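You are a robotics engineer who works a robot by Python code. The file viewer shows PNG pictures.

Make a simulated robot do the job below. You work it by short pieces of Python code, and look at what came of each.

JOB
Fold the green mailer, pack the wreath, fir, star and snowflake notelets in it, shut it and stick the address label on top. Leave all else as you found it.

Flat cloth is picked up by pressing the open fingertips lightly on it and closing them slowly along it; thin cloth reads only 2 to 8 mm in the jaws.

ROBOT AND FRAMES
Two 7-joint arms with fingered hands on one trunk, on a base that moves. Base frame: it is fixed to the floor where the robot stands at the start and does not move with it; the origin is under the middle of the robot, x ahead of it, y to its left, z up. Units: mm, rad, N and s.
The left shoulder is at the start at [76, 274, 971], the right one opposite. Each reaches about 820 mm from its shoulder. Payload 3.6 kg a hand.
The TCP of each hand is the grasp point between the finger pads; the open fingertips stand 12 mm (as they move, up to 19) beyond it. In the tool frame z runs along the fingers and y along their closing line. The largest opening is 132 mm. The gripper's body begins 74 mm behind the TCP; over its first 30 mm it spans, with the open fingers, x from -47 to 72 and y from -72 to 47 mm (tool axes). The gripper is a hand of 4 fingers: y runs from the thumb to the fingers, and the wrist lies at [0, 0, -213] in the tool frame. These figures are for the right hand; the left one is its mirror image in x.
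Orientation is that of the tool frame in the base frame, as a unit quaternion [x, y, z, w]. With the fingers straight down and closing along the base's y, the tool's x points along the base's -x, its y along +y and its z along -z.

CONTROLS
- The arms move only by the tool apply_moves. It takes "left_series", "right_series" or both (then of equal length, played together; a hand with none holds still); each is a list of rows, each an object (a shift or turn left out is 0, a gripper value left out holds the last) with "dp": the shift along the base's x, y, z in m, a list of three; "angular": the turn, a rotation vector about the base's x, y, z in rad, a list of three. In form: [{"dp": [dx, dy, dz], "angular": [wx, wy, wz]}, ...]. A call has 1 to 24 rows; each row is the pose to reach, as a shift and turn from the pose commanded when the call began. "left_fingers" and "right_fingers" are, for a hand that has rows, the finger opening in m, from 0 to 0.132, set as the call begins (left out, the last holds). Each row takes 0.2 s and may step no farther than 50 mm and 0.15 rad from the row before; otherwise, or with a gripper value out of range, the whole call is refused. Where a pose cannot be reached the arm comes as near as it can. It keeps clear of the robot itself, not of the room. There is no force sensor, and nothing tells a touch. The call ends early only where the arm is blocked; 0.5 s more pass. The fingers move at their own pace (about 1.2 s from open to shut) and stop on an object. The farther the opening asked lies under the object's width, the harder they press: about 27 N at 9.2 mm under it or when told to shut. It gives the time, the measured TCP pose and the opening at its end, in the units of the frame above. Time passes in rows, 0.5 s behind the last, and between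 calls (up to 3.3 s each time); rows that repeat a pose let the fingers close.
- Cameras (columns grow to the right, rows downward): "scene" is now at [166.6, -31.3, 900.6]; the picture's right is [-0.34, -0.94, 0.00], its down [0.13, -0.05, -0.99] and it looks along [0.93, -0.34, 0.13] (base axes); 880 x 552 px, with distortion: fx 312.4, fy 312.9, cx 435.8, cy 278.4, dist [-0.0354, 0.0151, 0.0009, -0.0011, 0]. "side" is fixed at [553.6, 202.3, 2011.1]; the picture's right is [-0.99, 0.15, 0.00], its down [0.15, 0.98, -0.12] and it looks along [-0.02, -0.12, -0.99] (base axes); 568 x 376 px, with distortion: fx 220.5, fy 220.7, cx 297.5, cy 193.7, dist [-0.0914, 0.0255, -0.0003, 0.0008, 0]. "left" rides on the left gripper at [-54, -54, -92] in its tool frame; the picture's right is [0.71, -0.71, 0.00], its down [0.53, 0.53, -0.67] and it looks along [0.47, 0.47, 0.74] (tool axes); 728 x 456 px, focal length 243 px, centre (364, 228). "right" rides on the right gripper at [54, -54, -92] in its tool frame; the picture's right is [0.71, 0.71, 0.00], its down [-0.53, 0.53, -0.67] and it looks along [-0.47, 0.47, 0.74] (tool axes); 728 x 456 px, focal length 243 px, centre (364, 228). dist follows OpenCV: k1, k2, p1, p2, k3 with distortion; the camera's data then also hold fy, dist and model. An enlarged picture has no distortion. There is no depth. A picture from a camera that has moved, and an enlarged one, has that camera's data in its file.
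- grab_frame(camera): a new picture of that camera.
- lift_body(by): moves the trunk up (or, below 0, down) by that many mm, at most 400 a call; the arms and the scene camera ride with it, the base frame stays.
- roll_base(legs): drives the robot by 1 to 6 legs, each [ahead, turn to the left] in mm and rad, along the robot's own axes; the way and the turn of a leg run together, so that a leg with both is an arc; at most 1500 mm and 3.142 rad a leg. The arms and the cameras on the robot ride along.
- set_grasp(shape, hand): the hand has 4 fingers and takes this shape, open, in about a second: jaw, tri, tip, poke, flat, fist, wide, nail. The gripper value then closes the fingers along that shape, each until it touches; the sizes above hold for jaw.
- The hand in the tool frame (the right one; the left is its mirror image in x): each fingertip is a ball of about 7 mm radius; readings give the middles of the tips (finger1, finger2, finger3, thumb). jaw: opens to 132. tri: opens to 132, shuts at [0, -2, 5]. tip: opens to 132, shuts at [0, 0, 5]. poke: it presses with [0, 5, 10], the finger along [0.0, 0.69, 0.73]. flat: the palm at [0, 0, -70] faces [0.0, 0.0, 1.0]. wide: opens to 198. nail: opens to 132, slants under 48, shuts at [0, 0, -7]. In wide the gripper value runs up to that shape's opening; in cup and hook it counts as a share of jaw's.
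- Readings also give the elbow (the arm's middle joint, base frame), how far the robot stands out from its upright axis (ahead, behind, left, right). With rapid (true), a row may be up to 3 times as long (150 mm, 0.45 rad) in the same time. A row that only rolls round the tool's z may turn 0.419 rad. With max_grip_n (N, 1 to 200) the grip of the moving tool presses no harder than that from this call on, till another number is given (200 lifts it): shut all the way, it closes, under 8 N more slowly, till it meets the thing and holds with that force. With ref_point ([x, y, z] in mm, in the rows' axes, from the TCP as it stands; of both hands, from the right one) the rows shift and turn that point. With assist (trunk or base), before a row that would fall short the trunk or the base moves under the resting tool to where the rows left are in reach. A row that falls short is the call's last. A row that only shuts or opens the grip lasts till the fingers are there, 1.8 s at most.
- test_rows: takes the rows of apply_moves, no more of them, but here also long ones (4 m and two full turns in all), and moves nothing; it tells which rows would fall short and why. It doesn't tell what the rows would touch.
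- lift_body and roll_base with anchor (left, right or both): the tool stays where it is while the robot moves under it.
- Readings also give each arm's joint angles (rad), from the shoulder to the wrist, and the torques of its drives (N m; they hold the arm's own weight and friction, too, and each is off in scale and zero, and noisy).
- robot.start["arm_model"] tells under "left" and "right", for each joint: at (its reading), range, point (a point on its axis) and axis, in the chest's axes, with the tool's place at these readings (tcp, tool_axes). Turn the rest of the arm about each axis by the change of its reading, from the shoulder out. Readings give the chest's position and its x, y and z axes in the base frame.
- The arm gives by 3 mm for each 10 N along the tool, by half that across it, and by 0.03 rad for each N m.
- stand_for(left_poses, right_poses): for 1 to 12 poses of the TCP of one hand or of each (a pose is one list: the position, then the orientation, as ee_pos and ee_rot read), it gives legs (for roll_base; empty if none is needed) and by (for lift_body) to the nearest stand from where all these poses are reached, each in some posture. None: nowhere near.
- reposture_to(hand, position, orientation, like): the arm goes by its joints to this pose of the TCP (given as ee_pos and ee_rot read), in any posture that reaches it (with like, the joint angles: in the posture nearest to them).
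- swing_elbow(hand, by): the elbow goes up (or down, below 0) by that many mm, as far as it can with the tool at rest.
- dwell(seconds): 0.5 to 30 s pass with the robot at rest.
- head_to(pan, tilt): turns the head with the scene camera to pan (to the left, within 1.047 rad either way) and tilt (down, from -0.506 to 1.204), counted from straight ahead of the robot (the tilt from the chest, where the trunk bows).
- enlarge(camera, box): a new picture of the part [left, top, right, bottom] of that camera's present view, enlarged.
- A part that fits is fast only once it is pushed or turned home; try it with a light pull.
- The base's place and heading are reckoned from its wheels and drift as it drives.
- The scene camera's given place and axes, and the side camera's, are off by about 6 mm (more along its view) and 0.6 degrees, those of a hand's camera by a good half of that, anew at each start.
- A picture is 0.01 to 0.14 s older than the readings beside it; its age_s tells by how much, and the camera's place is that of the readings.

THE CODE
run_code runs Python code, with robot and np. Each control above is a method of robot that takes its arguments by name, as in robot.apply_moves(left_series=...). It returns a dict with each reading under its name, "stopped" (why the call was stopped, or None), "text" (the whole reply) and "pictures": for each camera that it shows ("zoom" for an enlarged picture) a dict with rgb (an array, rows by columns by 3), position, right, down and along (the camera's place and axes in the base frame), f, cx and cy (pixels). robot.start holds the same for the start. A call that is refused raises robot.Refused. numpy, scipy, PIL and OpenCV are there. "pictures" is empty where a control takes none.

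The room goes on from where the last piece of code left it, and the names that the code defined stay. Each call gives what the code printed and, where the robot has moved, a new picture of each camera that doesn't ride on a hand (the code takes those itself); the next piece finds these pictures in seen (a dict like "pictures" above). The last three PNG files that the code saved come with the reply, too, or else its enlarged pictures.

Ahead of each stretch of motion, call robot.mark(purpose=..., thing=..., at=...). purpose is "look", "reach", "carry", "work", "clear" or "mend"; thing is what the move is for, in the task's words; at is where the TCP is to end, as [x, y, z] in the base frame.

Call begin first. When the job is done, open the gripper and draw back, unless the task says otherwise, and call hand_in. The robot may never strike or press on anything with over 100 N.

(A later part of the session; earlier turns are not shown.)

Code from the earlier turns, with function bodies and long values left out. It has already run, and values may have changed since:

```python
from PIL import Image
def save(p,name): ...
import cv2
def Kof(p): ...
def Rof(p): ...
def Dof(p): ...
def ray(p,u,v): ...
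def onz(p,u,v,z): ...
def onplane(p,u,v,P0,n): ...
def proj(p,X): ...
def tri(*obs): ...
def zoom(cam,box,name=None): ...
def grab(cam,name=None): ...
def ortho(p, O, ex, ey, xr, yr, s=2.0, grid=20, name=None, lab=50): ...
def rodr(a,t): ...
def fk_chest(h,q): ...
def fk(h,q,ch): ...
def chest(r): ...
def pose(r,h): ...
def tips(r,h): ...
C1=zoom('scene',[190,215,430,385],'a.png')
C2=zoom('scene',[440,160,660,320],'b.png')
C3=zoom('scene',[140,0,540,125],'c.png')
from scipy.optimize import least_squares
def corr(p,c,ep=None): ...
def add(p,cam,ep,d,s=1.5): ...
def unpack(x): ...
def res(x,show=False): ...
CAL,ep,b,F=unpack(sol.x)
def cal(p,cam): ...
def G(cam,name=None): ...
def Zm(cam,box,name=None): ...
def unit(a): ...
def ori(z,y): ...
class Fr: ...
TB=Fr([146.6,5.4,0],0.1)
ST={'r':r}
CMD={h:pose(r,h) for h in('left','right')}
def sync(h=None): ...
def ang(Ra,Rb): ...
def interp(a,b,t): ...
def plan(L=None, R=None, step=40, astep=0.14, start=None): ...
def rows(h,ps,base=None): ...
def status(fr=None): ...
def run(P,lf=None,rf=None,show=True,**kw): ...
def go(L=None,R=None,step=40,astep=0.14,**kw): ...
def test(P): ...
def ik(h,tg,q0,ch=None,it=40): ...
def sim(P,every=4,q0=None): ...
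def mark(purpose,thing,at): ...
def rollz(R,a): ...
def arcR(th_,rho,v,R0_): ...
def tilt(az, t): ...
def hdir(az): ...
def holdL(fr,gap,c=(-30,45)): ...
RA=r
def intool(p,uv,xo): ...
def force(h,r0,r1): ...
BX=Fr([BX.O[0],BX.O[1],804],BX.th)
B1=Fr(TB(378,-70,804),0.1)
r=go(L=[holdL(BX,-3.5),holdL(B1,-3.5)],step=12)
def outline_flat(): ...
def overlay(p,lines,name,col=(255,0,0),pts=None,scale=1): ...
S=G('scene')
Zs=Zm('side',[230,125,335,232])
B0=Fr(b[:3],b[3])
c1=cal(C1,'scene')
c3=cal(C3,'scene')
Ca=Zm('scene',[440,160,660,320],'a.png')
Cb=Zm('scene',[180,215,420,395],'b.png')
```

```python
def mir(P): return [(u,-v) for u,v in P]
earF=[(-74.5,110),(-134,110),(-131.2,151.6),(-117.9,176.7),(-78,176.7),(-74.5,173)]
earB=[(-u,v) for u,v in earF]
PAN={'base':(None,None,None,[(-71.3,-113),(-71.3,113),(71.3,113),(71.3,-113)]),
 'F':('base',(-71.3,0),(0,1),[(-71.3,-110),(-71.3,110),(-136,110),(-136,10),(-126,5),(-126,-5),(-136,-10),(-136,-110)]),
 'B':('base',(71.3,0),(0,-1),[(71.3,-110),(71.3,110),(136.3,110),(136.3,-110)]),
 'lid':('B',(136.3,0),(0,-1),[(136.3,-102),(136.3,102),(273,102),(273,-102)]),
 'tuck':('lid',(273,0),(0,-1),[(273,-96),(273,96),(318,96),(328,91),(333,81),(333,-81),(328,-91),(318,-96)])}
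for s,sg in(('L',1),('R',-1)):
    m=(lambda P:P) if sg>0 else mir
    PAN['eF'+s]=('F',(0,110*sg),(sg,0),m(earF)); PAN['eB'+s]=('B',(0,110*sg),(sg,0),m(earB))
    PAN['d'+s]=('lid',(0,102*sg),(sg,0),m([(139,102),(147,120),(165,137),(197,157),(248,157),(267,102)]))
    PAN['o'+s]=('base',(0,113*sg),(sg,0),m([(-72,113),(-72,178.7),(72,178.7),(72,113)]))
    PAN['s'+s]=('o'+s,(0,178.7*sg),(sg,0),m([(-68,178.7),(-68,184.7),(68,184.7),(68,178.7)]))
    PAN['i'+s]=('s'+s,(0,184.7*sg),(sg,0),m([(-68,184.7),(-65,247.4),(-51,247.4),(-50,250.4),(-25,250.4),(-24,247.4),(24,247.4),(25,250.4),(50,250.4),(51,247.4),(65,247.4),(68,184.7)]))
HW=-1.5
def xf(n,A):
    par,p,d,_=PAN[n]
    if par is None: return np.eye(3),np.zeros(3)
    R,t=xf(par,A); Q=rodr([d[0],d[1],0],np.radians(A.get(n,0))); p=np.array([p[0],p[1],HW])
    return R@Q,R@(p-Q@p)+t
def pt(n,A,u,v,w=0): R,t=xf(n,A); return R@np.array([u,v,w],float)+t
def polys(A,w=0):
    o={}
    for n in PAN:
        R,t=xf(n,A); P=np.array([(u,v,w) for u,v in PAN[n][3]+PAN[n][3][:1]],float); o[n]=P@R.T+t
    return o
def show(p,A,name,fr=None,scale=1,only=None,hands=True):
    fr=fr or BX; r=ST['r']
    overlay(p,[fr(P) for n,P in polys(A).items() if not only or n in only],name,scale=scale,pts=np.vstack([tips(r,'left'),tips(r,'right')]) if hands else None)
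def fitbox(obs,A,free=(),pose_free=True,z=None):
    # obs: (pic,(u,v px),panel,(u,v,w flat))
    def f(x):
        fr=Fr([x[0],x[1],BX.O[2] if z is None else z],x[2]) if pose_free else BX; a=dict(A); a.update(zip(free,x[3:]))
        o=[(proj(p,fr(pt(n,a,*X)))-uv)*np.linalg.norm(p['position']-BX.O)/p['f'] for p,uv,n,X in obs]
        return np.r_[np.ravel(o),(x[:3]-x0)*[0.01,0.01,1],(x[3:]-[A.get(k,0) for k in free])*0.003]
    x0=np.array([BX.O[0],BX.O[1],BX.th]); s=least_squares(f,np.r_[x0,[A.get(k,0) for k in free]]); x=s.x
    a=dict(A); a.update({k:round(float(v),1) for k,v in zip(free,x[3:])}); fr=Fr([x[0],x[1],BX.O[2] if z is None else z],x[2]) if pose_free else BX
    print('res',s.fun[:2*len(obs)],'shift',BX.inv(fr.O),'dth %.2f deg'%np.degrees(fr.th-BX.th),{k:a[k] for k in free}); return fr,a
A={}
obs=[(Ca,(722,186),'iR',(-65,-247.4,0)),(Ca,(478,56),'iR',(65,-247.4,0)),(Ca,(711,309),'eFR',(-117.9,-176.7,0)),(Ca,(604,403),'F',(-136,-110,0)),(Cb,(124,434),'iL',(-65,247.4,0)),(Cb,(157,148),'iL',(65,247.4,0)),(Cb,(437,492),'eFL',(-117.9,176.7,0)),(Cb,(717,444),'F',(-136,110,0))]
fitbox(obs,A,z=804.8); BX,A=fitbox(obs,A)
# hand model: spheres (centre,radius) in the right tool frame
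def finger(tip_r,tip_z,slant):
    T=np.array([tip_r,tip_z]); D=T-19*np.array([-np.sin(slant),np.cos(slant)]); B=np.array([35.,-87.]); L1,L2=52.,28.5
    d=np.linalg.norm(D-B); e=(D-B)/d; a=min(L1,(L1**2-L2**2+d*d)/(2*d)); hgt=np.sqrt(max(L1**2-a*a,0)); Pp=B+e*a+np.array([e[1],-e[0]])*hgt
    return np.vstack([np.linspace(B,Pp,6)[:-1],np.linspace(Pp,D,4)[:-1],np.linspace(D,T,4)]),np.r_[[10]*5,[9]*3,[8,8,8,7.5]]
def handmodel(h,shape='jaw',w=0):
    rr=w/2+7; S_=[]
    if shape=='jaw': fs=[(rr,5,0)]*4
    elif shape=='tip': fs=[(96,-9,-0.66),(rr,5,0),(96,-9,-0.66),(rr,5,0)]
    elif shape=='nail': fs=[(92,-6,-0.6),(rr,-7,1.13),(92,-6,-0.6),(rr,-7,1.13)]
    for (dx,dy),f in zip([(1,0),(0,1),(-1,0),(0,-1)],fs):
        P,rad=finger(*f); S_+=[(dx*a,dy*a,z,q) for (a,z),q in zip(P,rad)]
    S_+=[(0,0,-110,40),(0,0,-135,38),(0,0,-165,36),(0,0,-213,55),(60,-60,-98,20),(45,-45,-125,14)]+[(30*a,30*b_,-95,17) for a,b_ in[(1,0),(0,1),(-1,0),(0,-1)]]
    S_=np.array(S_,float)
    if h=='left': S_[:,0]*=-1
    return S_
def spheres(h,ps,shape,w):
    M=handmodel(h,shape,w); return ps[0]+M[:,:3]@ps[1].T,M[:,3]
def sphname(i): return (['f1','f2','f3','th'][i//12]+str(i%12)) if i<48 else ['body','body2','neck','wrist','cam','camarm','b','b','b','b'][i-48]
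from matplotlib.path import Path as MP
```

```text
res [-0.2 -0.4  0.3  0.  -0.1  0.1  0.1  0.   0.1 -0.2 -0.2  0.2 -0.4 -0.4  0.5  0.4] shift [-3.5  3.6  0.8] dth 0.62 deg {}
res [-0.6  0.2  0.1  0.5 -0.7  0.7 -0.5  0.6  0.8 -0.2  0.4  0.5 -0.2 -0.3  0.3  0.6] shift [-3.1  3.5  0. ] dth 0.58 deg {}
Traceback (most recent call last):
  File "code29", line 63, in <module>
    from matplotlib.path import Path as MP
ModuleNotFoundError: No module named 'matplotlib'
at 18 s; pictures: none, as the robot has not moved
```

```python
def cal(p,cam):
    q=corr(p,CAL[cam]); q['position']=q['position']-[0,0,0.8]; return q
BX=Fr(BX.O+BX.R@[-0.4,0.1,0],BX.th)
def pdist(Q,poly):
    P=np.array(poly,float); a=P; b_=np.roll(P,-1,0); d=b_-a
    t=np.clip(((Q[:,None,:]-a)*d).sum(2)/(d*d).sum(1),0,1); dist=np.linalg.norm(Q[:,None,:]-(a+t[...,None]*d),axis=2).min(1)
    x,y=Q[:,0:1],Q[:,1:2]; cr=((a[:,1]>y)!=(b_[:,1]>y))&(x<(d[:,0])*(y-a[:,1])/np.where(d[:,1]==0,1e-9,d[:,1])+a[:,0])
    return np.where(cr.sum(1)%2==1,0,dist)
def clear(h,ps,shape,w,A,fr=None,thr=6,skip=()):
    fr=fr or BX; C,rad=spheres(h,ps,shape,w); C=fr.inv(C); out=[]
    for n in PAN:
        if n in skip: continue
        R,t=xf(n,A); Q=(C-t)@R; d=np.hypot(pdist(Q[:,:2],PAN[n][3]),np.maximum(abs(Q[:,2]+1.5)-1.5,0))-rad; i=d.argmin()
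        if d[i]<thr: out.append('%s:%s %.0f'%(n,sphname(i),d[i]))
    d=C[:,2]+3-rad; i=d.argmin()
    if d[i]<thr and 'table' not in skip: out.append('table:%s %.0f'%(sphname(i),d[i]))
    return out
def hh(pl,sl,wl,pr,sr,wr):
    a,ra=spheres('left',pl,sl,wl); b_,rb=spheres('right',pr,sr,wr); d=np.linalg.norm(a[:,None]-b_[None],axis=2)-ra[:,None]-rb[None]
    i,j=np.unravel_index(d.argmin(),d.shape); return '%s-%s %.0f'%(sphname(i),sphname(j),d[i,j])
def at(tipb,Rb,off,fr=None):
    fr=fr or BX; return fr(np.array(tipb,float)-Rb@np.array(off,float)),fr.R@Rb
def jawR(az,t,roll=45): return rollz(ori(tilt(az,t),hdir(az)),np.radians(roll))
def hold(c,gap,Rb,rr=9.5,fr=None):
    tp=np.array([[-rr,0,5],[0,rr,5],[rr,0,5],[0,-rr,5.]])@Rb.T
    o=Rb@[0,0,5]; return at([c[0],c[1],7+gap+(o[2]-tp[:,2].min())],Rb,[0,0,5],fr)
RlH=jawR(80,27)
NT=np.array([0,27.6,-7.4])   # finger2 ball centre in the nail shape
def nailR(az,t): return ori(tilt(az,t),hdir(az))
def arcF(th_,rho,off,v):  # point at radius rho along the front wall, off outward of its mid-plane
    a=np.radians(th_); return np.array([-71.3-rho*np.cos(a)-off*np.sin(a),v,-1.5+rho*np.sin(a)-off*np.cos(a)])
vF=-65
pre=at([-153,vF,14],nailR(180,6),NT)
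up=(CMD['left'][0]+[0,0,18],CMD['left'][1])
P=plan(L=[up,hold((0,72),25,RlH),hold((0,72),-4,RlH)],R=[(BX(5,-160,72),CMD['right'][1]),at([-153,vF-15,45],nailR(180,6),NT),pre],step=[20,35,10])
sim(P,4); test(P)
for pl,pr in zip(P['left'],P['right']): print(hh(pl,'jaw',40,pr,'nail',42),clear('right',pr,'nail',42,A))
for th_ in (0,45,90,115):
    pr=at(arcF(th_,52,8.5,vF),nailR(180,25),NT); print(th_,hh(P['left'][-1],'jaw',5,pr,'nail',42),clear('right',pr,'nail',42,{'F':th_}),clear('left',P['left'][-1],'jaw',5,{'F':th_}))
```

```text
l 0 tcp [372.8 -39.3 836.7] e 0.0 [1.38, 0.36, -1.52, 1.97, -2.34, 1.34, 0.68] elb [ 352.9  286.  1081.3] wr [ 289.     9.1 1026.4]
l 4 tcp [400.7 -32.5 844.9] e 0.0 [1.42, 0.5, -1.54, 1.92, -2.18, 1.04, 0.2] elb [ 354.5  322.4 1108.2] wr [ 340.2   42.9 1034.6]
l 8 tcp [438.  -23.5 843.8] e 0.0 [1.47, 0.56, -1.59, 1.69, -1.69, 0.77, -0.72] elb [ 354.3  336.7 1129.1] wr [ 420.4   71.6 1033.4]
l 12 tcp [447.4 -21.3 821.8] e 0.1 [1.43, 0.53, -1.59, 1.58, -1.57, 0.76, -1.01] elb [ 353.5  332.  1112.2] wr [ 441.5   75.3 1011.4]
l 13 tcp [447.4 -21.3 814.5] e 0.1 [1.42, 0.52, -1.59, 1.57, -1.57, 0.75, -1.02] elb [ 353.1  330.7 1107.7] wr [ 441.5   75.3 1004.2]
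r 0 tcp [ 517.  -251.5  877.9] e 0.0 [0.99, 1.13, -1.02, 1.66, -1.45, 1.03, -0.6] elb [ 245.3 -517.5 1093. ] wr [ 480.6 -351.7 1062.2]
r 4 tcp [ 451.8 -230.2  864.2] e 0.0 [1.02, 1.18, -1.13, 2.01, -1.78, 1.07, 0.2] elb [ 238.9 -525.1 1105.3] wr [ 408.6 -294.4 1062.5]
r 8 tcp [ 379.4 -206.3  848.5] e 0.0 [1.06, 1.05, -1.2, 2.21, -1.95, 1.39, 1.03] elb [ 265.8 -497.5 1088.4] wr [ 350.4 -222.2 1058.8]
r 12 tcp [ 358.7 -189.3  821.3] e 0.1 [1.04, 0.95, -1.25, 2.21, -2.02, 1.46, 1.23] elb [ 277.8 -476.2 1063.9] wr [ 336.9 -194.5 1033. ]
r 13 tcp [ 357.8 -185.7  813.5] e 0.1 [1.03, 0.93, -1.26, 2.2, -2.04, 1.46, 1.24] elb [ 278.7 -472.7 1058.3] wr [ 336.  -190.8 1025.3]
every row is in reach
left fingertips at the last pose, as now bent (base frame): [[631.0, 3.0, 826.0], [623.0, 64.0, 794.0], [555.0, 51.0, 795.0], [564.0, -8.0, 825.0]]
right fingertips at the last pose, as now bent (base frame): [[550.0, -230.0, 821.0], [494.0, -153.0, 819.0], [490.0, -57.0, 821.0], [547.0, -134.0, 825.0]]
th5-f311 146 []
th5-f311 139 []
th5-f311 121 []
th5-f311 106 []
th5-f311 94 []
th5-f311 87 []
th5-f311 84 []
th5-f311 85 []
th5-f311 90 []
th5-f311 98 []
th5-f310 97 []
th5-f310 95 []
th5-f310 94 []
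th5-f310 92 []
0 th11-f311 84 ['base:th11 6', 'F:f311 -7', 'eFR:f111 -7', 'table:f210 -16'] ['base:f211 -4', 'table:f211 -2']
45 th5-f311 69 ['F:f211 0'] ['base:f211 -4', 'table:f211 -2']
90 th5-f311 44 ['F:f211 -0'] ['base:f211 -4', 'table:f211 -2']
115 th5-f311 35 ['F:f211 -1'] ['base:f211 -4', 'table:f211 -2']
at 18 s; pictures: scene, side
```

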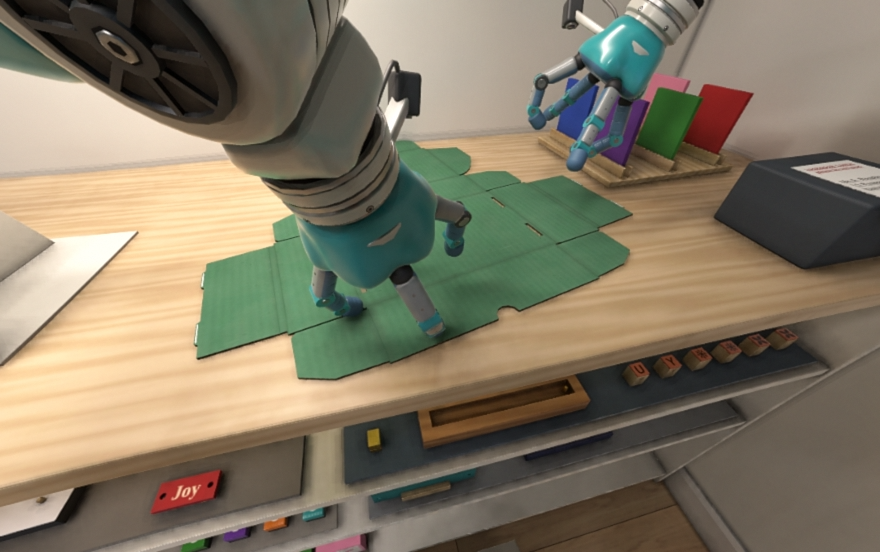

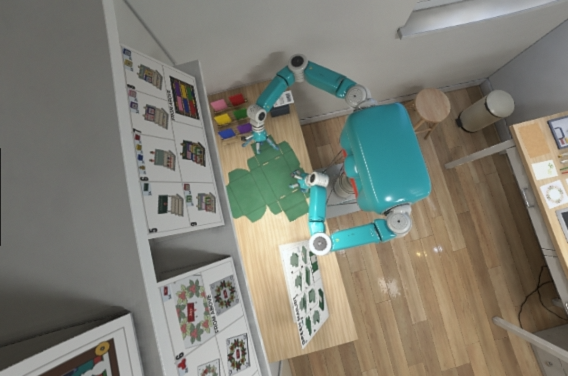

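```python
mark('reach','green mailer front wall',P['right'][-1][0])
r=run(P,lf=0); RB=r
print(r['left_fingertips'],r['right_fingertips']); print(BX.inv(tips(r,'left'))); print(BX.inv(tips(r,'right')))
def look(X,half=45,name='a.png',cam='scene',A_=None):
    S=G(cam); c=proj(S,np.array(X)); H,Wd=S['rgb'].shape[:2]; hy=half*H/Wd
    c[0]=np.clip(c[0],half,Wd-half); c[1]=np.clip(c[1],hy,H-hy)
    Z=Zm(cam,[c[0]-half,c[1]-hy,c[0]+half,c[1]+hy],name)
    if A_ is not None: show(Z,A_,name)
    return Z
look(tips(r,'right')[1],60,'a.png'); look(tips(r,'right')[1],70,'b.png','right');
```

```text
L tcp [-0.6 75.  14.7] err [-1.   0.8  4.2] aerr 0.006 w 0.0 q [1.4, 0.53, -1.56, 1.59, -1.6, 0.78, -1.0] elb [ 351.8  335.4 1104.9]
   tau [9.5, 4.62, 2.63, -2.75, -0.47, -0.14, 0.23]
R tcp [-124.8  -65.2   11.1] err [-0.  -0.2  1.6] aerr 0.004 w 42.1 q [1.01, 0.93, -1.24, 2.2, -2.04, 1.47, 1.24] elb [ 277.5 -473.9 1060.2]
   tau [12.98, 4.92, 6.14, 1.3, -0.28, 0.0, -0.07]
t 21.4 chest [155.5, 6.0, 1136.7] stopped None
[[-7.4, 0.3, 6.4], [0.4, 6.1, 4.8], [6.4, -0.3, 5.7], [-0.8, -4.9, 5.3]] [[91.8, 0.5, -5.7], [0.0, 27.6, -7.4], [-92.3, -0.1, -6.4], [0.6, -29.1, -6.9]]
[[ 3.5 66.8 11.3]
 [ 3.7 76.1  8.3]
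 [-5.  77.   7.6]
 [-4.5 69.6 11.8]]
[[-125.6 -157.    16.6]
 [-153.   -65.3   15.6]
 [-125.7   27.1   17.5]
 [ -96.6  -65.7   21. ]]
at 21 s; pictures: scene, side, a.png, b.png
```

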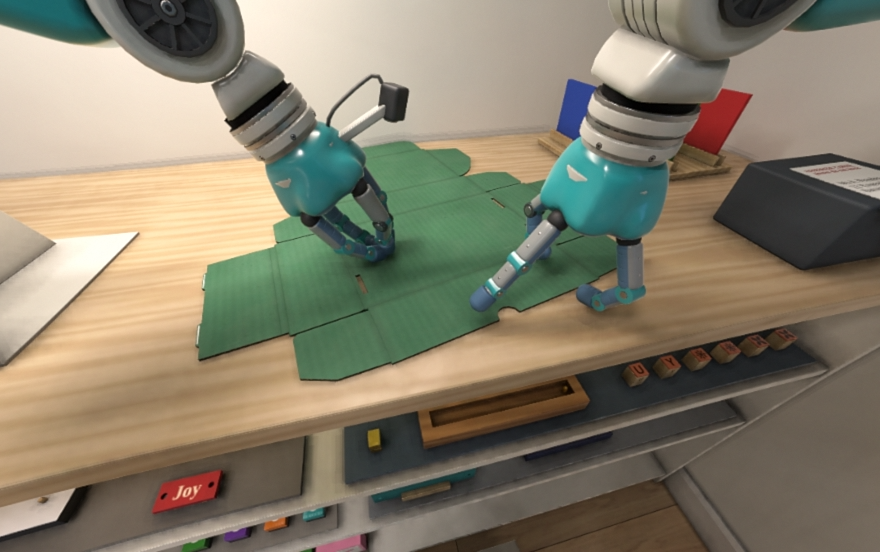

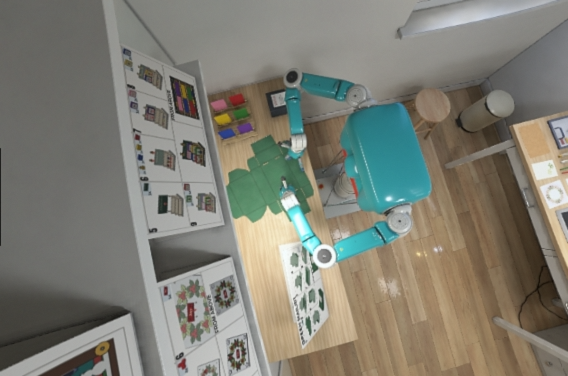

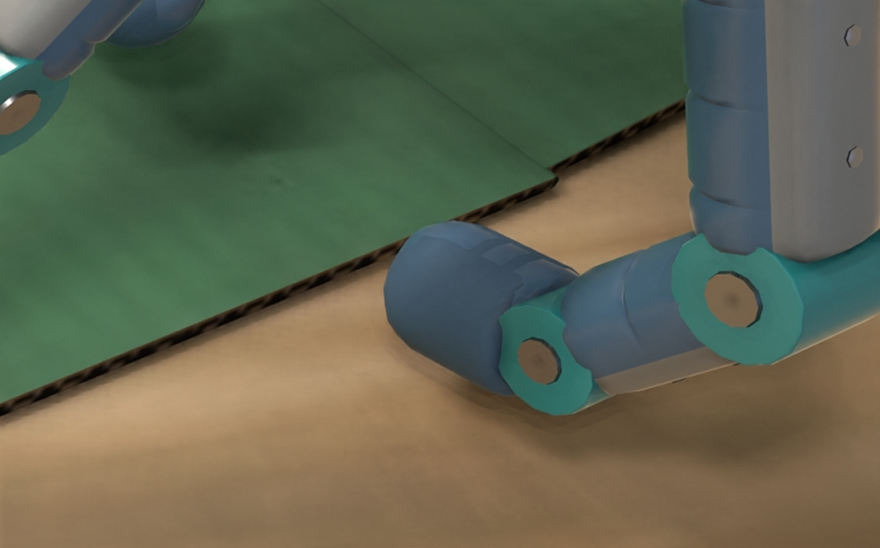

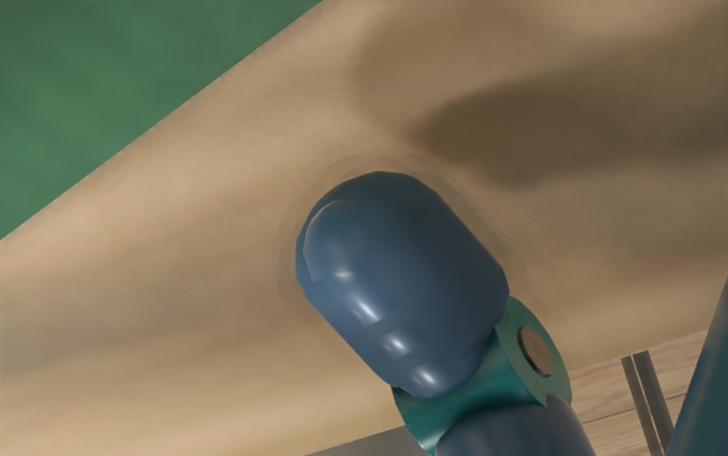

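```python
mark('reach','green mailer front wall',at([-150,vF,4],nailR(180,6),NT)[0])
r=go(R=[at([-150,vF,4.0],nailR(180,6),NT)],step=4)
print('F',force('right',RB,r),r['right_fingertips']); print(BX.inv(tips(r,'right')))
look(tips(r,'right')[1],45,'a.png');
```

```text
L tcp [-2.  75.2 12.8] err [-2.4  0.9  2.3] aerr 0.006 w 0.0 q [1.4, 0.53, -1.56, 1.59, -1.6, 0.77, -1.0] elb [ 351.8  335.4 1104.9]
   tau [10.26, 4.84, 3.06, -2.96, -0.39, -0.15, 0.21]
R tcp [-120.4  -65.3    1.7] err [ 1.4 -0.3  2.2] aerr 0.004 w 42.1 q [1.0, 0.92, -1.25, 2.18, -2.06, 1.46, 1.22] elb [ 277.5 -472.8 1053.1]
   tau [13.34, 4.0, 6.28, 1.42, -0.26, 0.02, -0.08]
t 22.3 chest [155.4, 6.0, 1136.6] stopped None
F [ 0.1 -0.8 -0.6] [[91.8, 0.5, -5.7], [0.0, 27.6, -7.4], [-92.3, -0.1, -6.4], [0.6, -29.1, -6.9]]
[[-121.2 -157.1    7.2]
 [-148.6  -65.4    6.2]
 [-121.3   27.     8.1]
 [ -92.2  -65.8   11.6]]
at 22 s; pictures: scene, side, a.png
```

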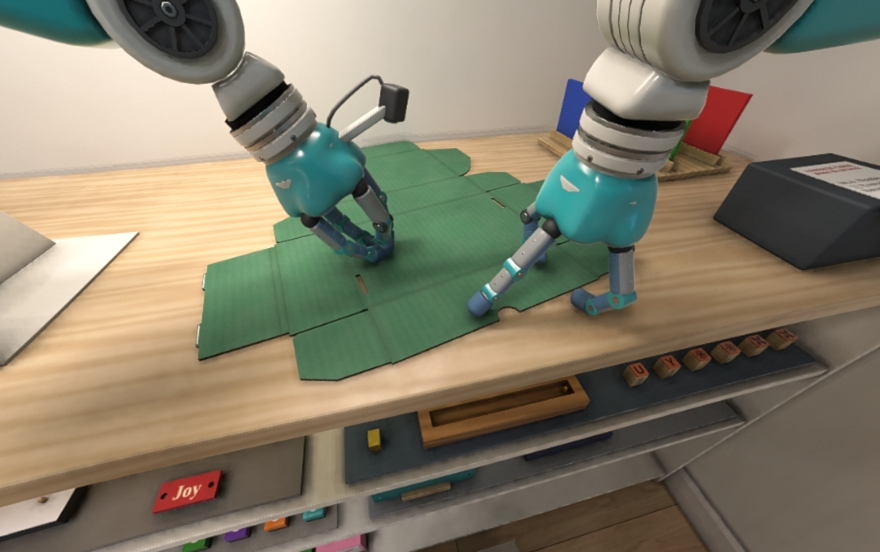

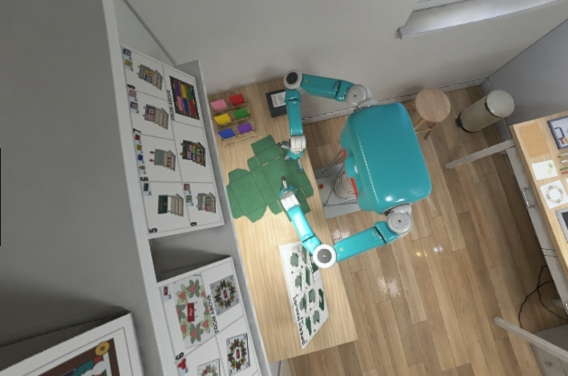

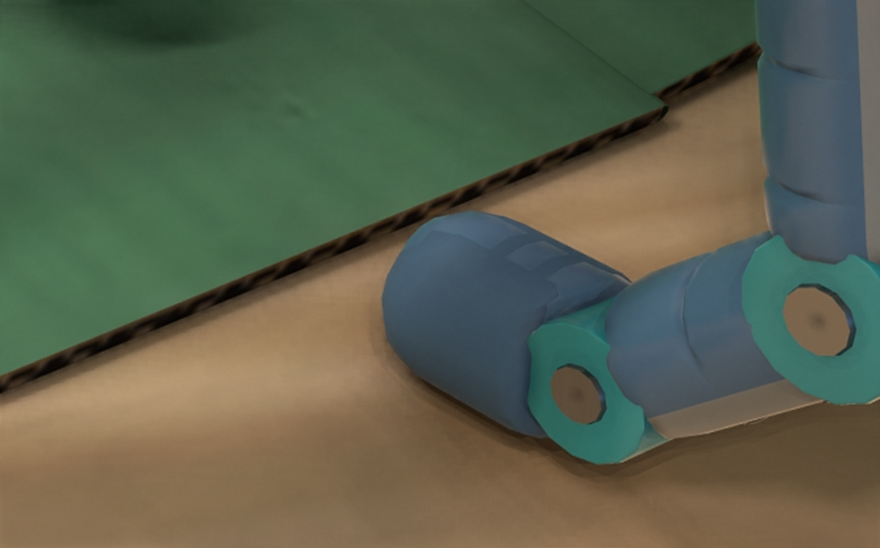

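```python
r=go(R=[at([-148,vF,1.8],nailR(180,11),NT)],step=4)
print('F',force('right',RB,r),r['right_fingertips']); print(BX.inv(tips(r,'right')))
look(tips(r,'right')[1],45,'a.png'); look(tips(r,'right')[1],60,'b.png','right');
```

```text
L tcp [-1.9 75.1 12.8] err [-2.3  0.9  2.3] aerr 0.006 w 0.0 q [1.4, 0.53, -1.56, 1.59, -1.6, 0.77, -1.0] elb [ 351.8  335.4 1104.9]
   tau [10.24, 4.61, 3.01, -2.84, -0.38, -0.14, 0.18]
R tcp [-119.1  -65.2    1.1] err [ 0.4 -0.2  1.3] aerr 0.006 w 42.1 q [0.98, 0.93, -1.26, 2.22, -2.17, 1.43, 1.26] elb [ 271.3 -480.5 1047.6]
   tau [12.44, 4.92, 6.26, 1.35, -0.14, 0.03, -0.13]
t 23.5 chest [155.4, 6.0, 1136.6] stopped None
F [ 0.6 -0.   0.2] [[91.8, 0.5, -5.7], [0.0, 27.6, -7.4], [-92.3, -0.1, -6.4], [0.6, -29.1, -6.9]]
[[-120.3 -157.     6.4]
 [-147.6  -65.3    3.2]
 [-120.5   27.1    7.6]
 [ -91.8  -65.8   13.3]]
at 24 s; pictures: scene, side, a.png, b.png
```

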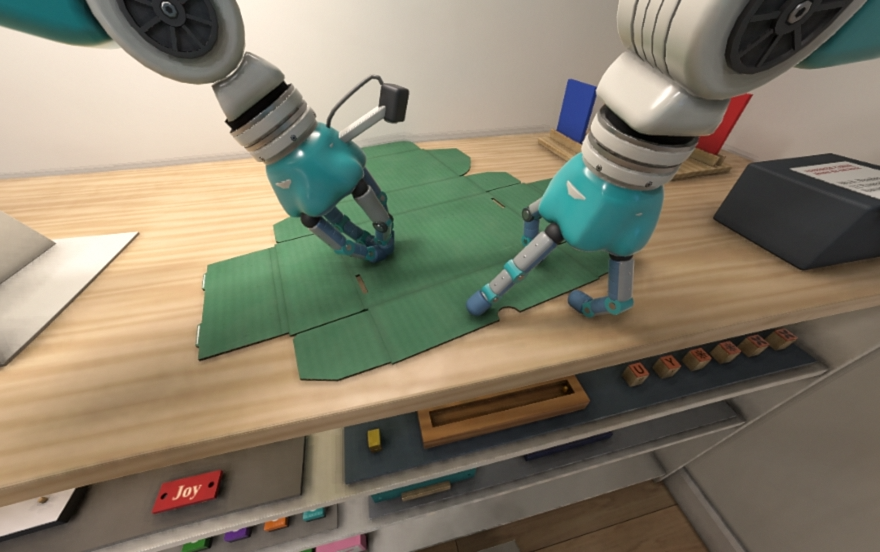

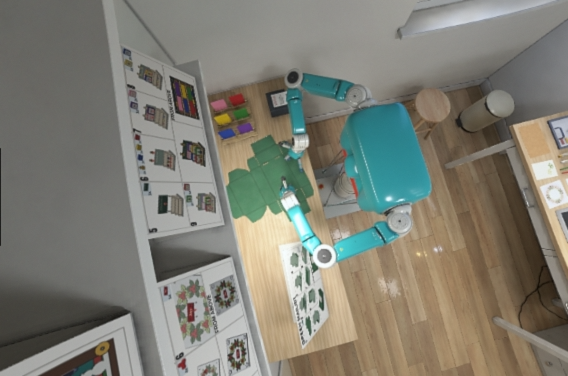

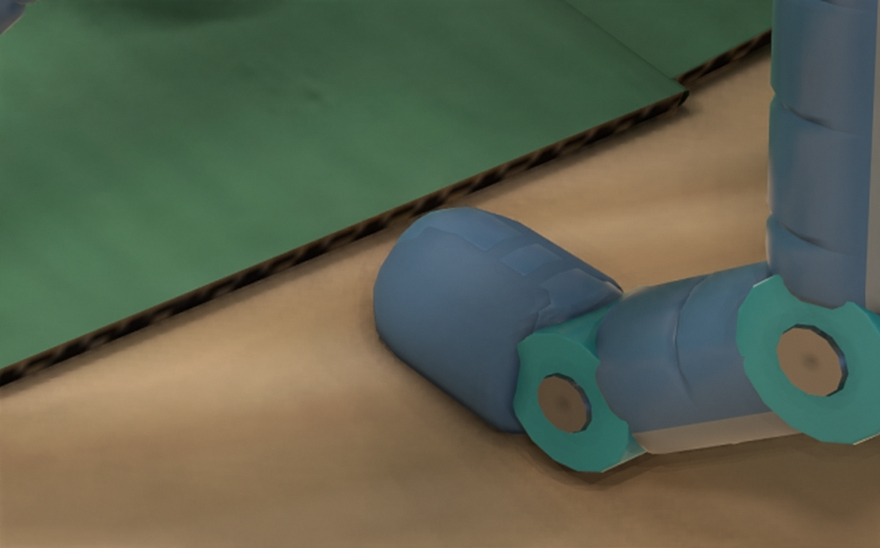

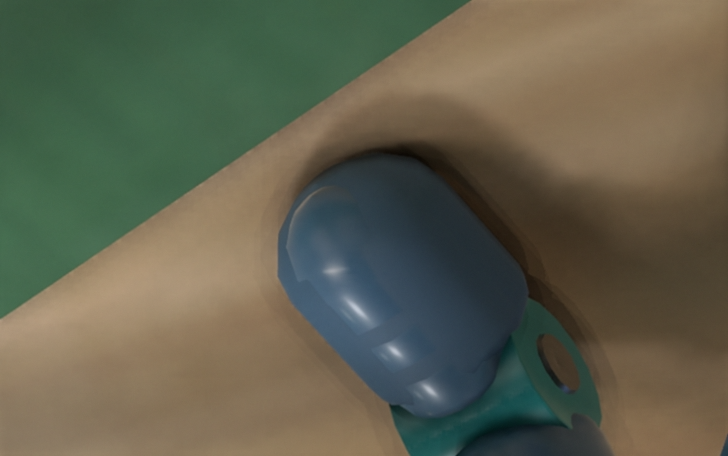

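```python
r=go(R=[at([-147,vF,-1.2],nailR(180,13),NT)],step=4)
print('F',force('right',RB,r),r['right_fingertips']); print(BX.inv(tips(r,'right')))
look(tips(r,'right')[1],45,'a.png'); look(tips(r,'right')[1],60,'b.png','right'); look(tips(r,'right')[2],45,'c.png');
```

```text
L tcp [-2.  75.2 12.8] err [-2.4  0.9  2.3] aerr 0.004 w 0.0 q [1.4, 0.53, -1.56, 1.59, -1.6, 0.77, -1.0] elb [ 351.8  335.4 1104.9]
   tau [10.01, 4.4, 3.13, -2.85, -0.28, -0.16, 0.15]
R tcp [-118.8  -64.8    0.9] err [-0.3  0.2  3.1] aerr 0.006 w 42.9 q [0.97, 0.94, -1.27, 2.25, -2.22, 1.43, 1.28] elb [ 270.2 -478.3 1046.5]
   tau [12.09, 4.62, 4.95, 1.26, -0.32, -0.18, -0.06]
t 24.0 chest [155.0, 5.9, 1136.7] stopped None
F [-0.7 -0.8  3.7] [[91.8, 0.5, -5.7], [0.0, 28.3, -8.0], [-92.3, -0.1, -6.4], [0.6, -29.1, -6.9]]
[[-120.  -156.6    6.4]
 [-148.1  -65.     2.4]
 [-120.6   27.5    7.1]
 [ -91.9  -65.3   14.1]]
at 24 s; pictures: scene, side, a.png, b.png, c.png
```

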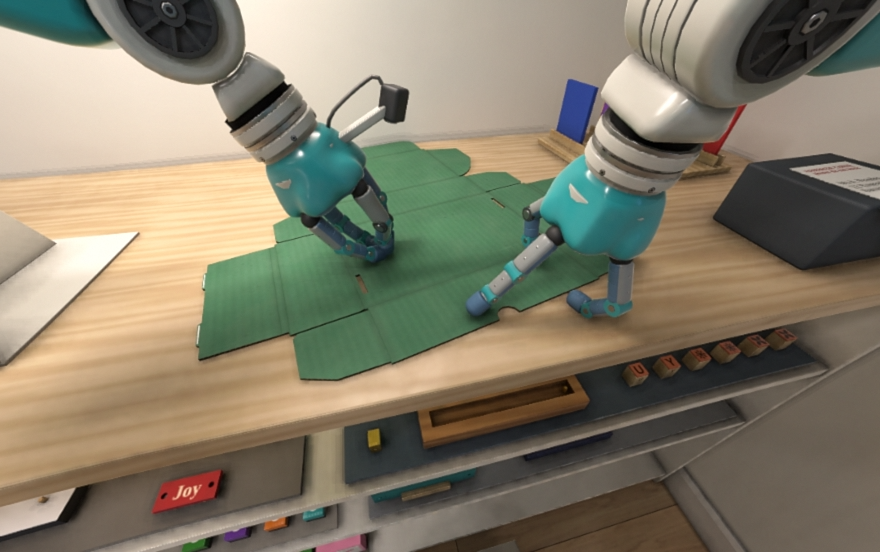

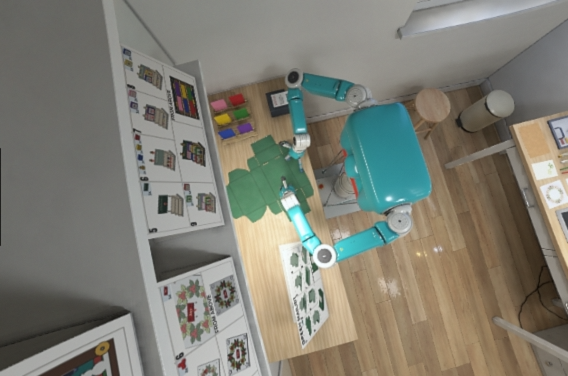

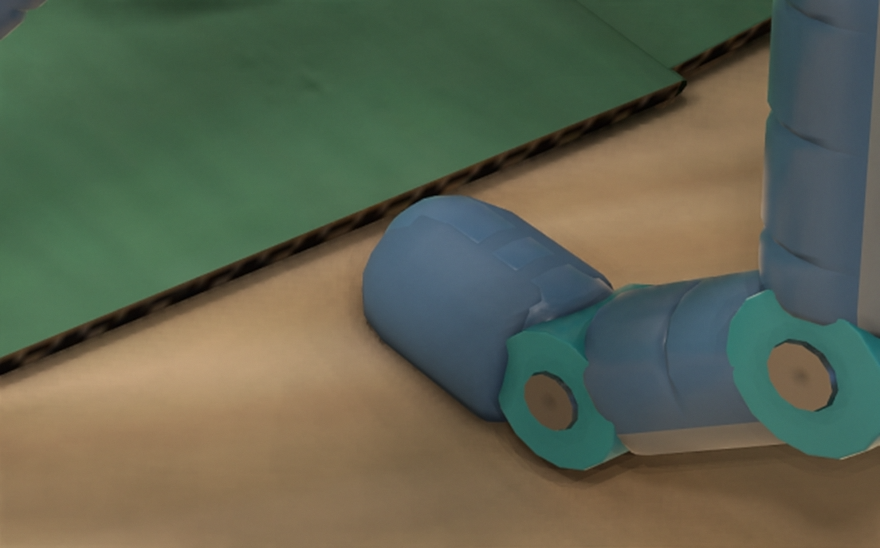

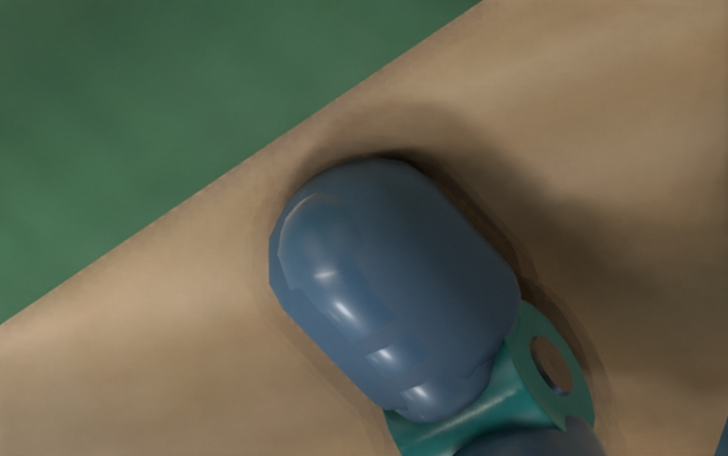

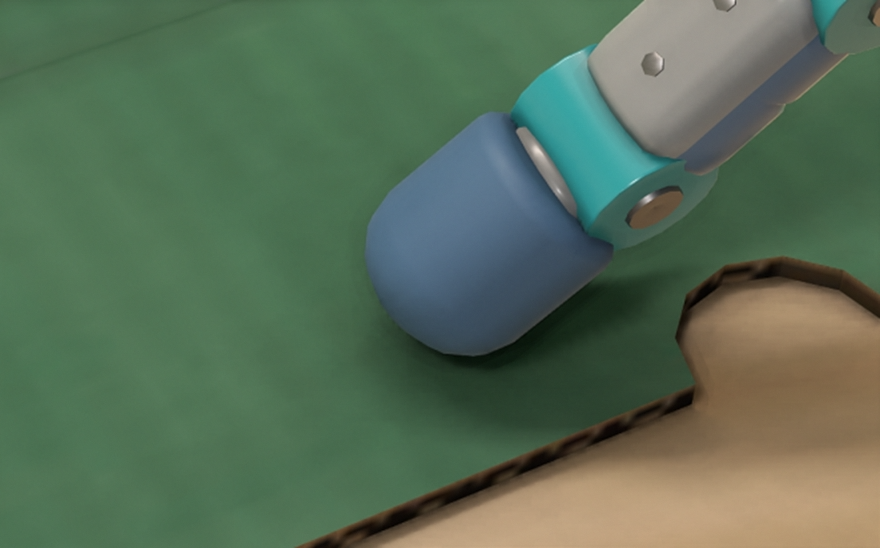

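```python
RC=r
mark('work','green mailer front wall',at([-138.5,vF,-1.2],nailR(180,13),NT)[0])
r=go(R=[at([-138.5,vF,-1.2],nailR(180,13),NT)],step=3)
print('F',force('right',RB,r),r['right_fingertips']); print(BX.inv(tips(r,'right')))
look(tips(r,'right')[1],45,'a.png'); look(tips(r,'right')[1],60,'b.png','right'); look(tips(r,'right')[2],45,'c.png');
```

```text
L tcp [-2.  75.2 12.8] err [-2.4  0.9  2.3] aerr 0.004 w 0.0 q [1.4, 0.53, -1.56, 1.58, -1.6, 0.77, -1.0] elb [ 351.8  335.4 1104.9]
   tau [10.36, 4.59, 3.02, -2.48, -0.27, -0.06, 0.21]
R tcp [-112.4  -64.6    1.9] err [-2.5  0.4  4.1] aerr 0.004 w 43.2 q [0.98, 0.93, -1.26, 2.22, -2.2, 1.42, 1.26] elb [ 272.5 -477.7 1047.2]
   tau [12.37, 4.05, 4.96, 0.14, -0.71, -0.1, -0.13]
t 24.8 chest [155.0, 6.7, 1136.7] stopped None
F [-3.3 -0.8  6.1] [[91.8, 0.5, -5.7], [0.7, 28.9, -6.9], [-92.3, -0.1, -6.4], [0.6, -29.1, -6.9]]
[[-114.1 -156.4    7.2]
 [-142.1  -65.3    2.2]
 [-113.8   27.7    8.3]
 [ -85.6  -65.2   15.1]]
at 25 s; pictures: scene, side, a.png, b.png, c.png
```

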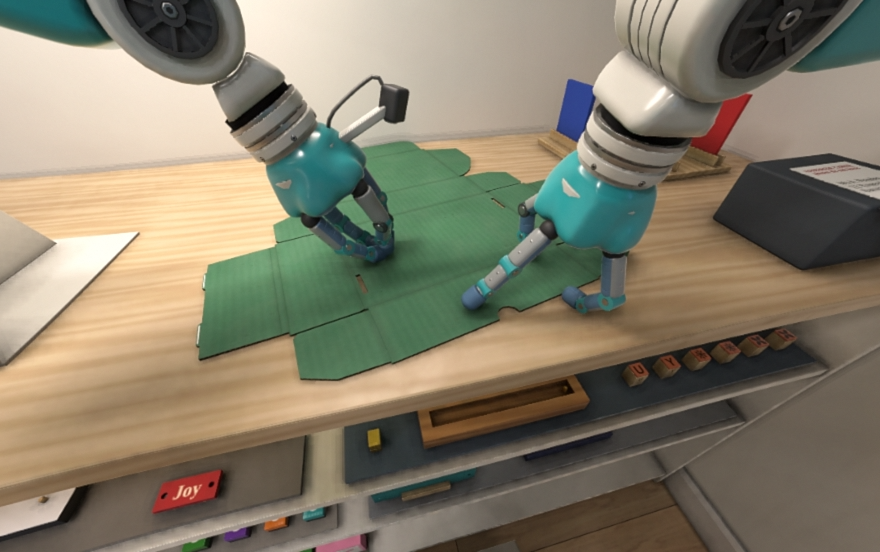

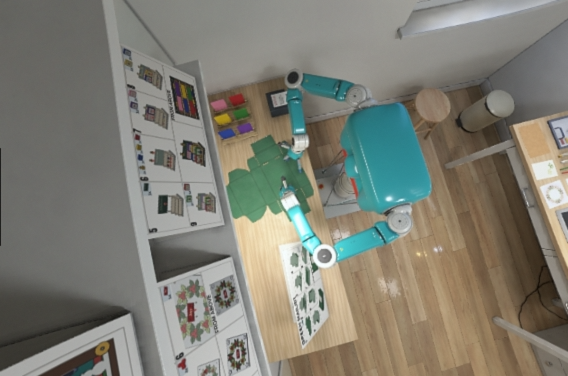

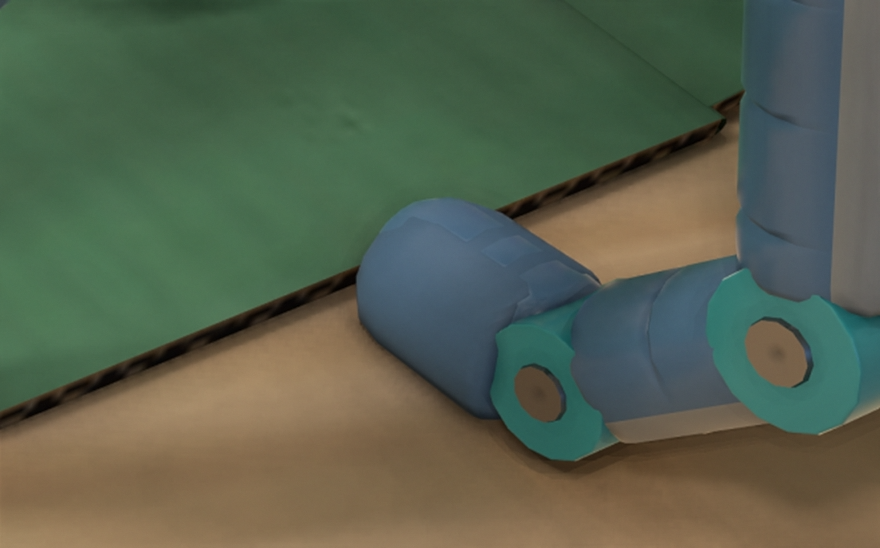

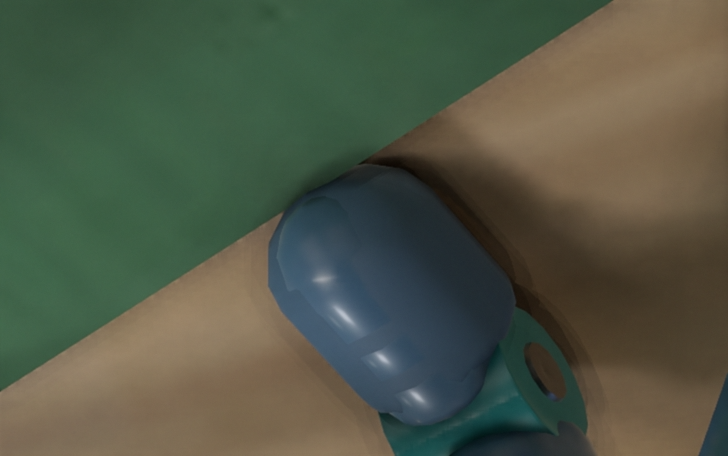

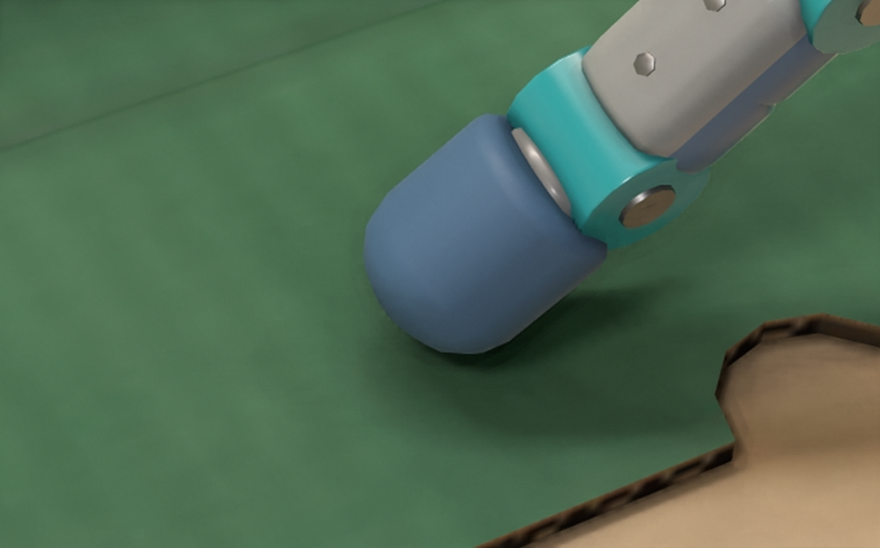

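```python
r=go(R=[at([-137.5,vF,3],nailR(180,14),NT),at([-136.3,vF,14],nailR(180,20),NT)],step=4)
print('F',force('right',RB,r),r['right_fingertips']); print(BX.inv(tips(r,'right')))
look(tips(r,'right')[1],60,'a.png'); look(tips(r,'right')[1],60,'b.png','right');
```

```text
L tcp [-1.6 74.8 12.8] err [-2.   0.6  2.3] aerr 0.008 w 0.0 q [1.4, 0.53, -1.56, 1.58, -1.6, 0.77, -1.0] elb [ 351.8  335.4 1104.9]
   tau [10.02, 4.83, 2.9, -2.63, -0.24, 0.0, 0.2]
R tcp [-108.5  -64.5   17.1] err [-0.6  0.5  0.6] aerr 0.007 w 41.2 q [0.96, 0.96, -1.25, 2.31, -2.34, 1.43, 1.32] elb [ 262.7 -483.1 1051.1]
   tau [12.04, 4.85, 5.65, 1.45, -0.46, 0.09, -0.05]
t 26.4 chest [155.6, 5.1, 1136.5] stopped None
F [-0.4  0.1  1.9] [[91.8, 0.5, -5.7], [-0.2, 27.9, -6.1], [-92.3, -0.1, -6.4], [0.3, -28.0, -6.6]]
[[-110.5 -156.3   22.1]
 [-136.8  -64.4   13.2]
 [-111.    27.8   23.3]
 [ -84.5  -64.7   33. ]]
at 26 s; pictures: scene, side, a.png, b.png
```

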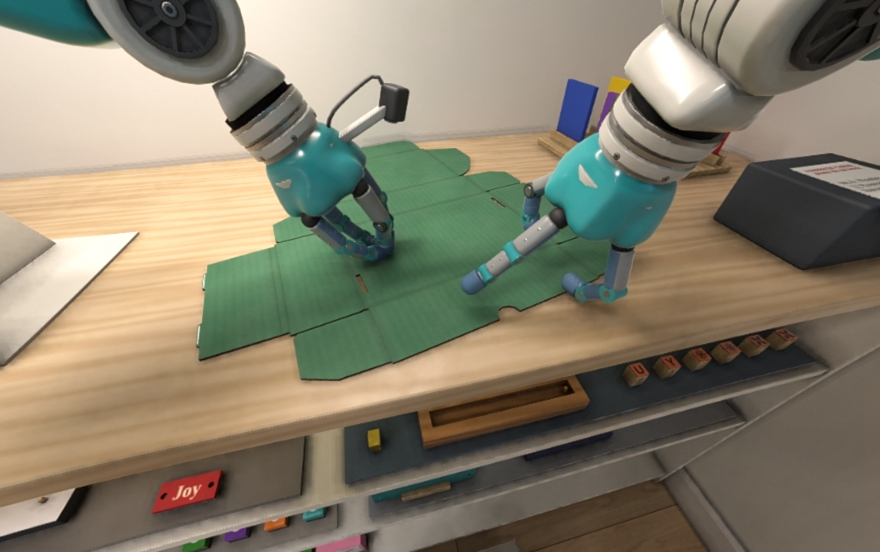

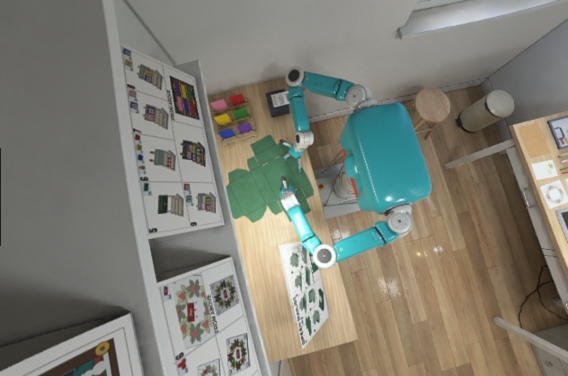

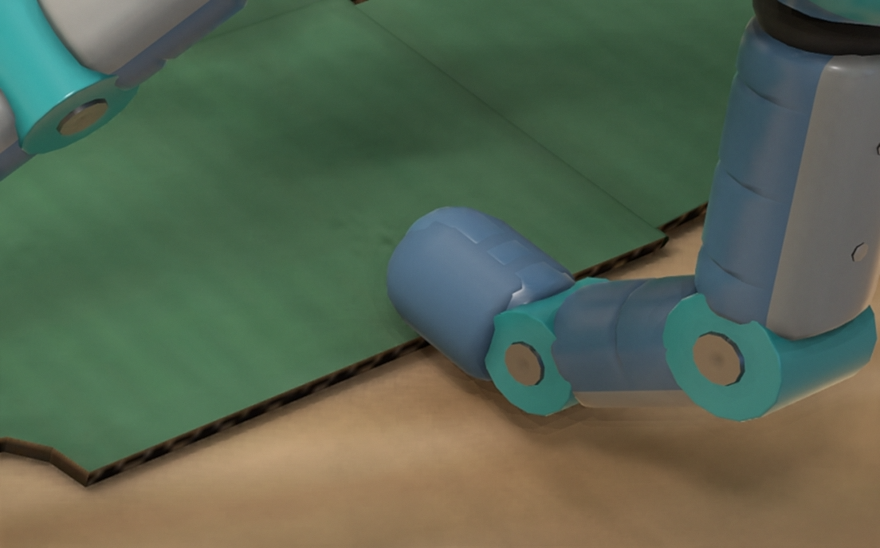

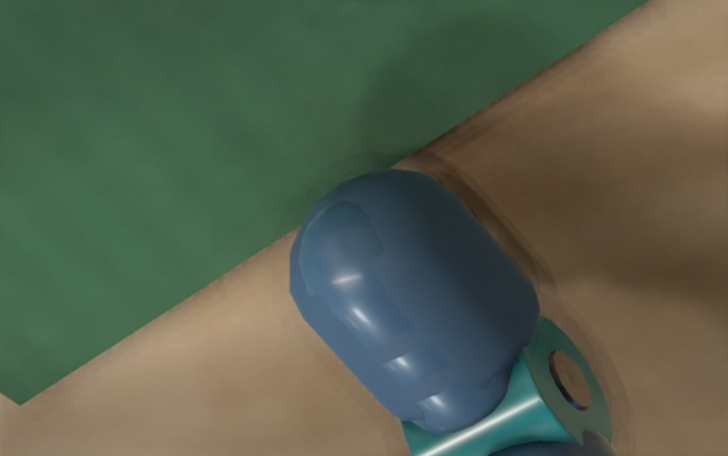

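```python
PT2=np.array([0,47,5.]); vF=-45
mark('mend','green mailer front wall',at([-137,vF,0],nailR(180,4),PT2)[0])
Lh=hold((0,72),-7,RlH)
r=go(R=[at([-160,-58,34],nailR(180,10),PT2),at([-151,vF,14],nailR(180,4),PT2),at([-147,vF,-0.5],nailR(180,4),PT2)],L=[None,None,Lh],step=[7,10,5],rf=80)
print('F',force('right',RB,r),'FL',force('left',RB,r),r['right_fingertips']); print(BX.inv(tips(r,'right')))
look(tips(r,'right')[1],45,'a.png'); look(tips(r,'right')[1],60,'b.png','right');
```

```text
L tcp [-1.6 74.9 12.5] err [-2.   0.7  5. ] aerr 0.010 w 0.0 q [1.4, 0.53, -1.56, 1.58, -1.6, 0.77, -1.01] elb [ 351.7  336.6 1104.6]
   tau [8.86, 5.11, 0.78, -3.44, -0.53, 0.62, 0.19]
R tcp [-101.3  -45.2   10.6] err [-0.8 -0.2  2.8] aerr 0.007 w 80.3 q [1.07, 0.83, -1.24, 2.08, -1.98, 1.49, 1.2] elb [ 296.  -446.3 1053.6]
   tau [12.6, 3.4, 4.55, 0.44, -0.33, -0.22, -0.12]
t 29.2 chest [154.3, 5.4, 1134.6] stopped None
F [-1.3 -1.6  4.9] FL [-0.4 -2.4  2.1] [[91.8, 0.5, -5.7], [-0.2, 48.6, 5.7], [-92.3, -0.1, -6.4], [0.2, -46.5, 4.5]]
[[-101.7 -137.    16.1]
 [-149.4  -45.2    1.8]
 [-102.    47.1   17.2]
 [ -54.6  -45.1    9.1]]
at 29 s; pictures: scene, side, a.png, b.png
```

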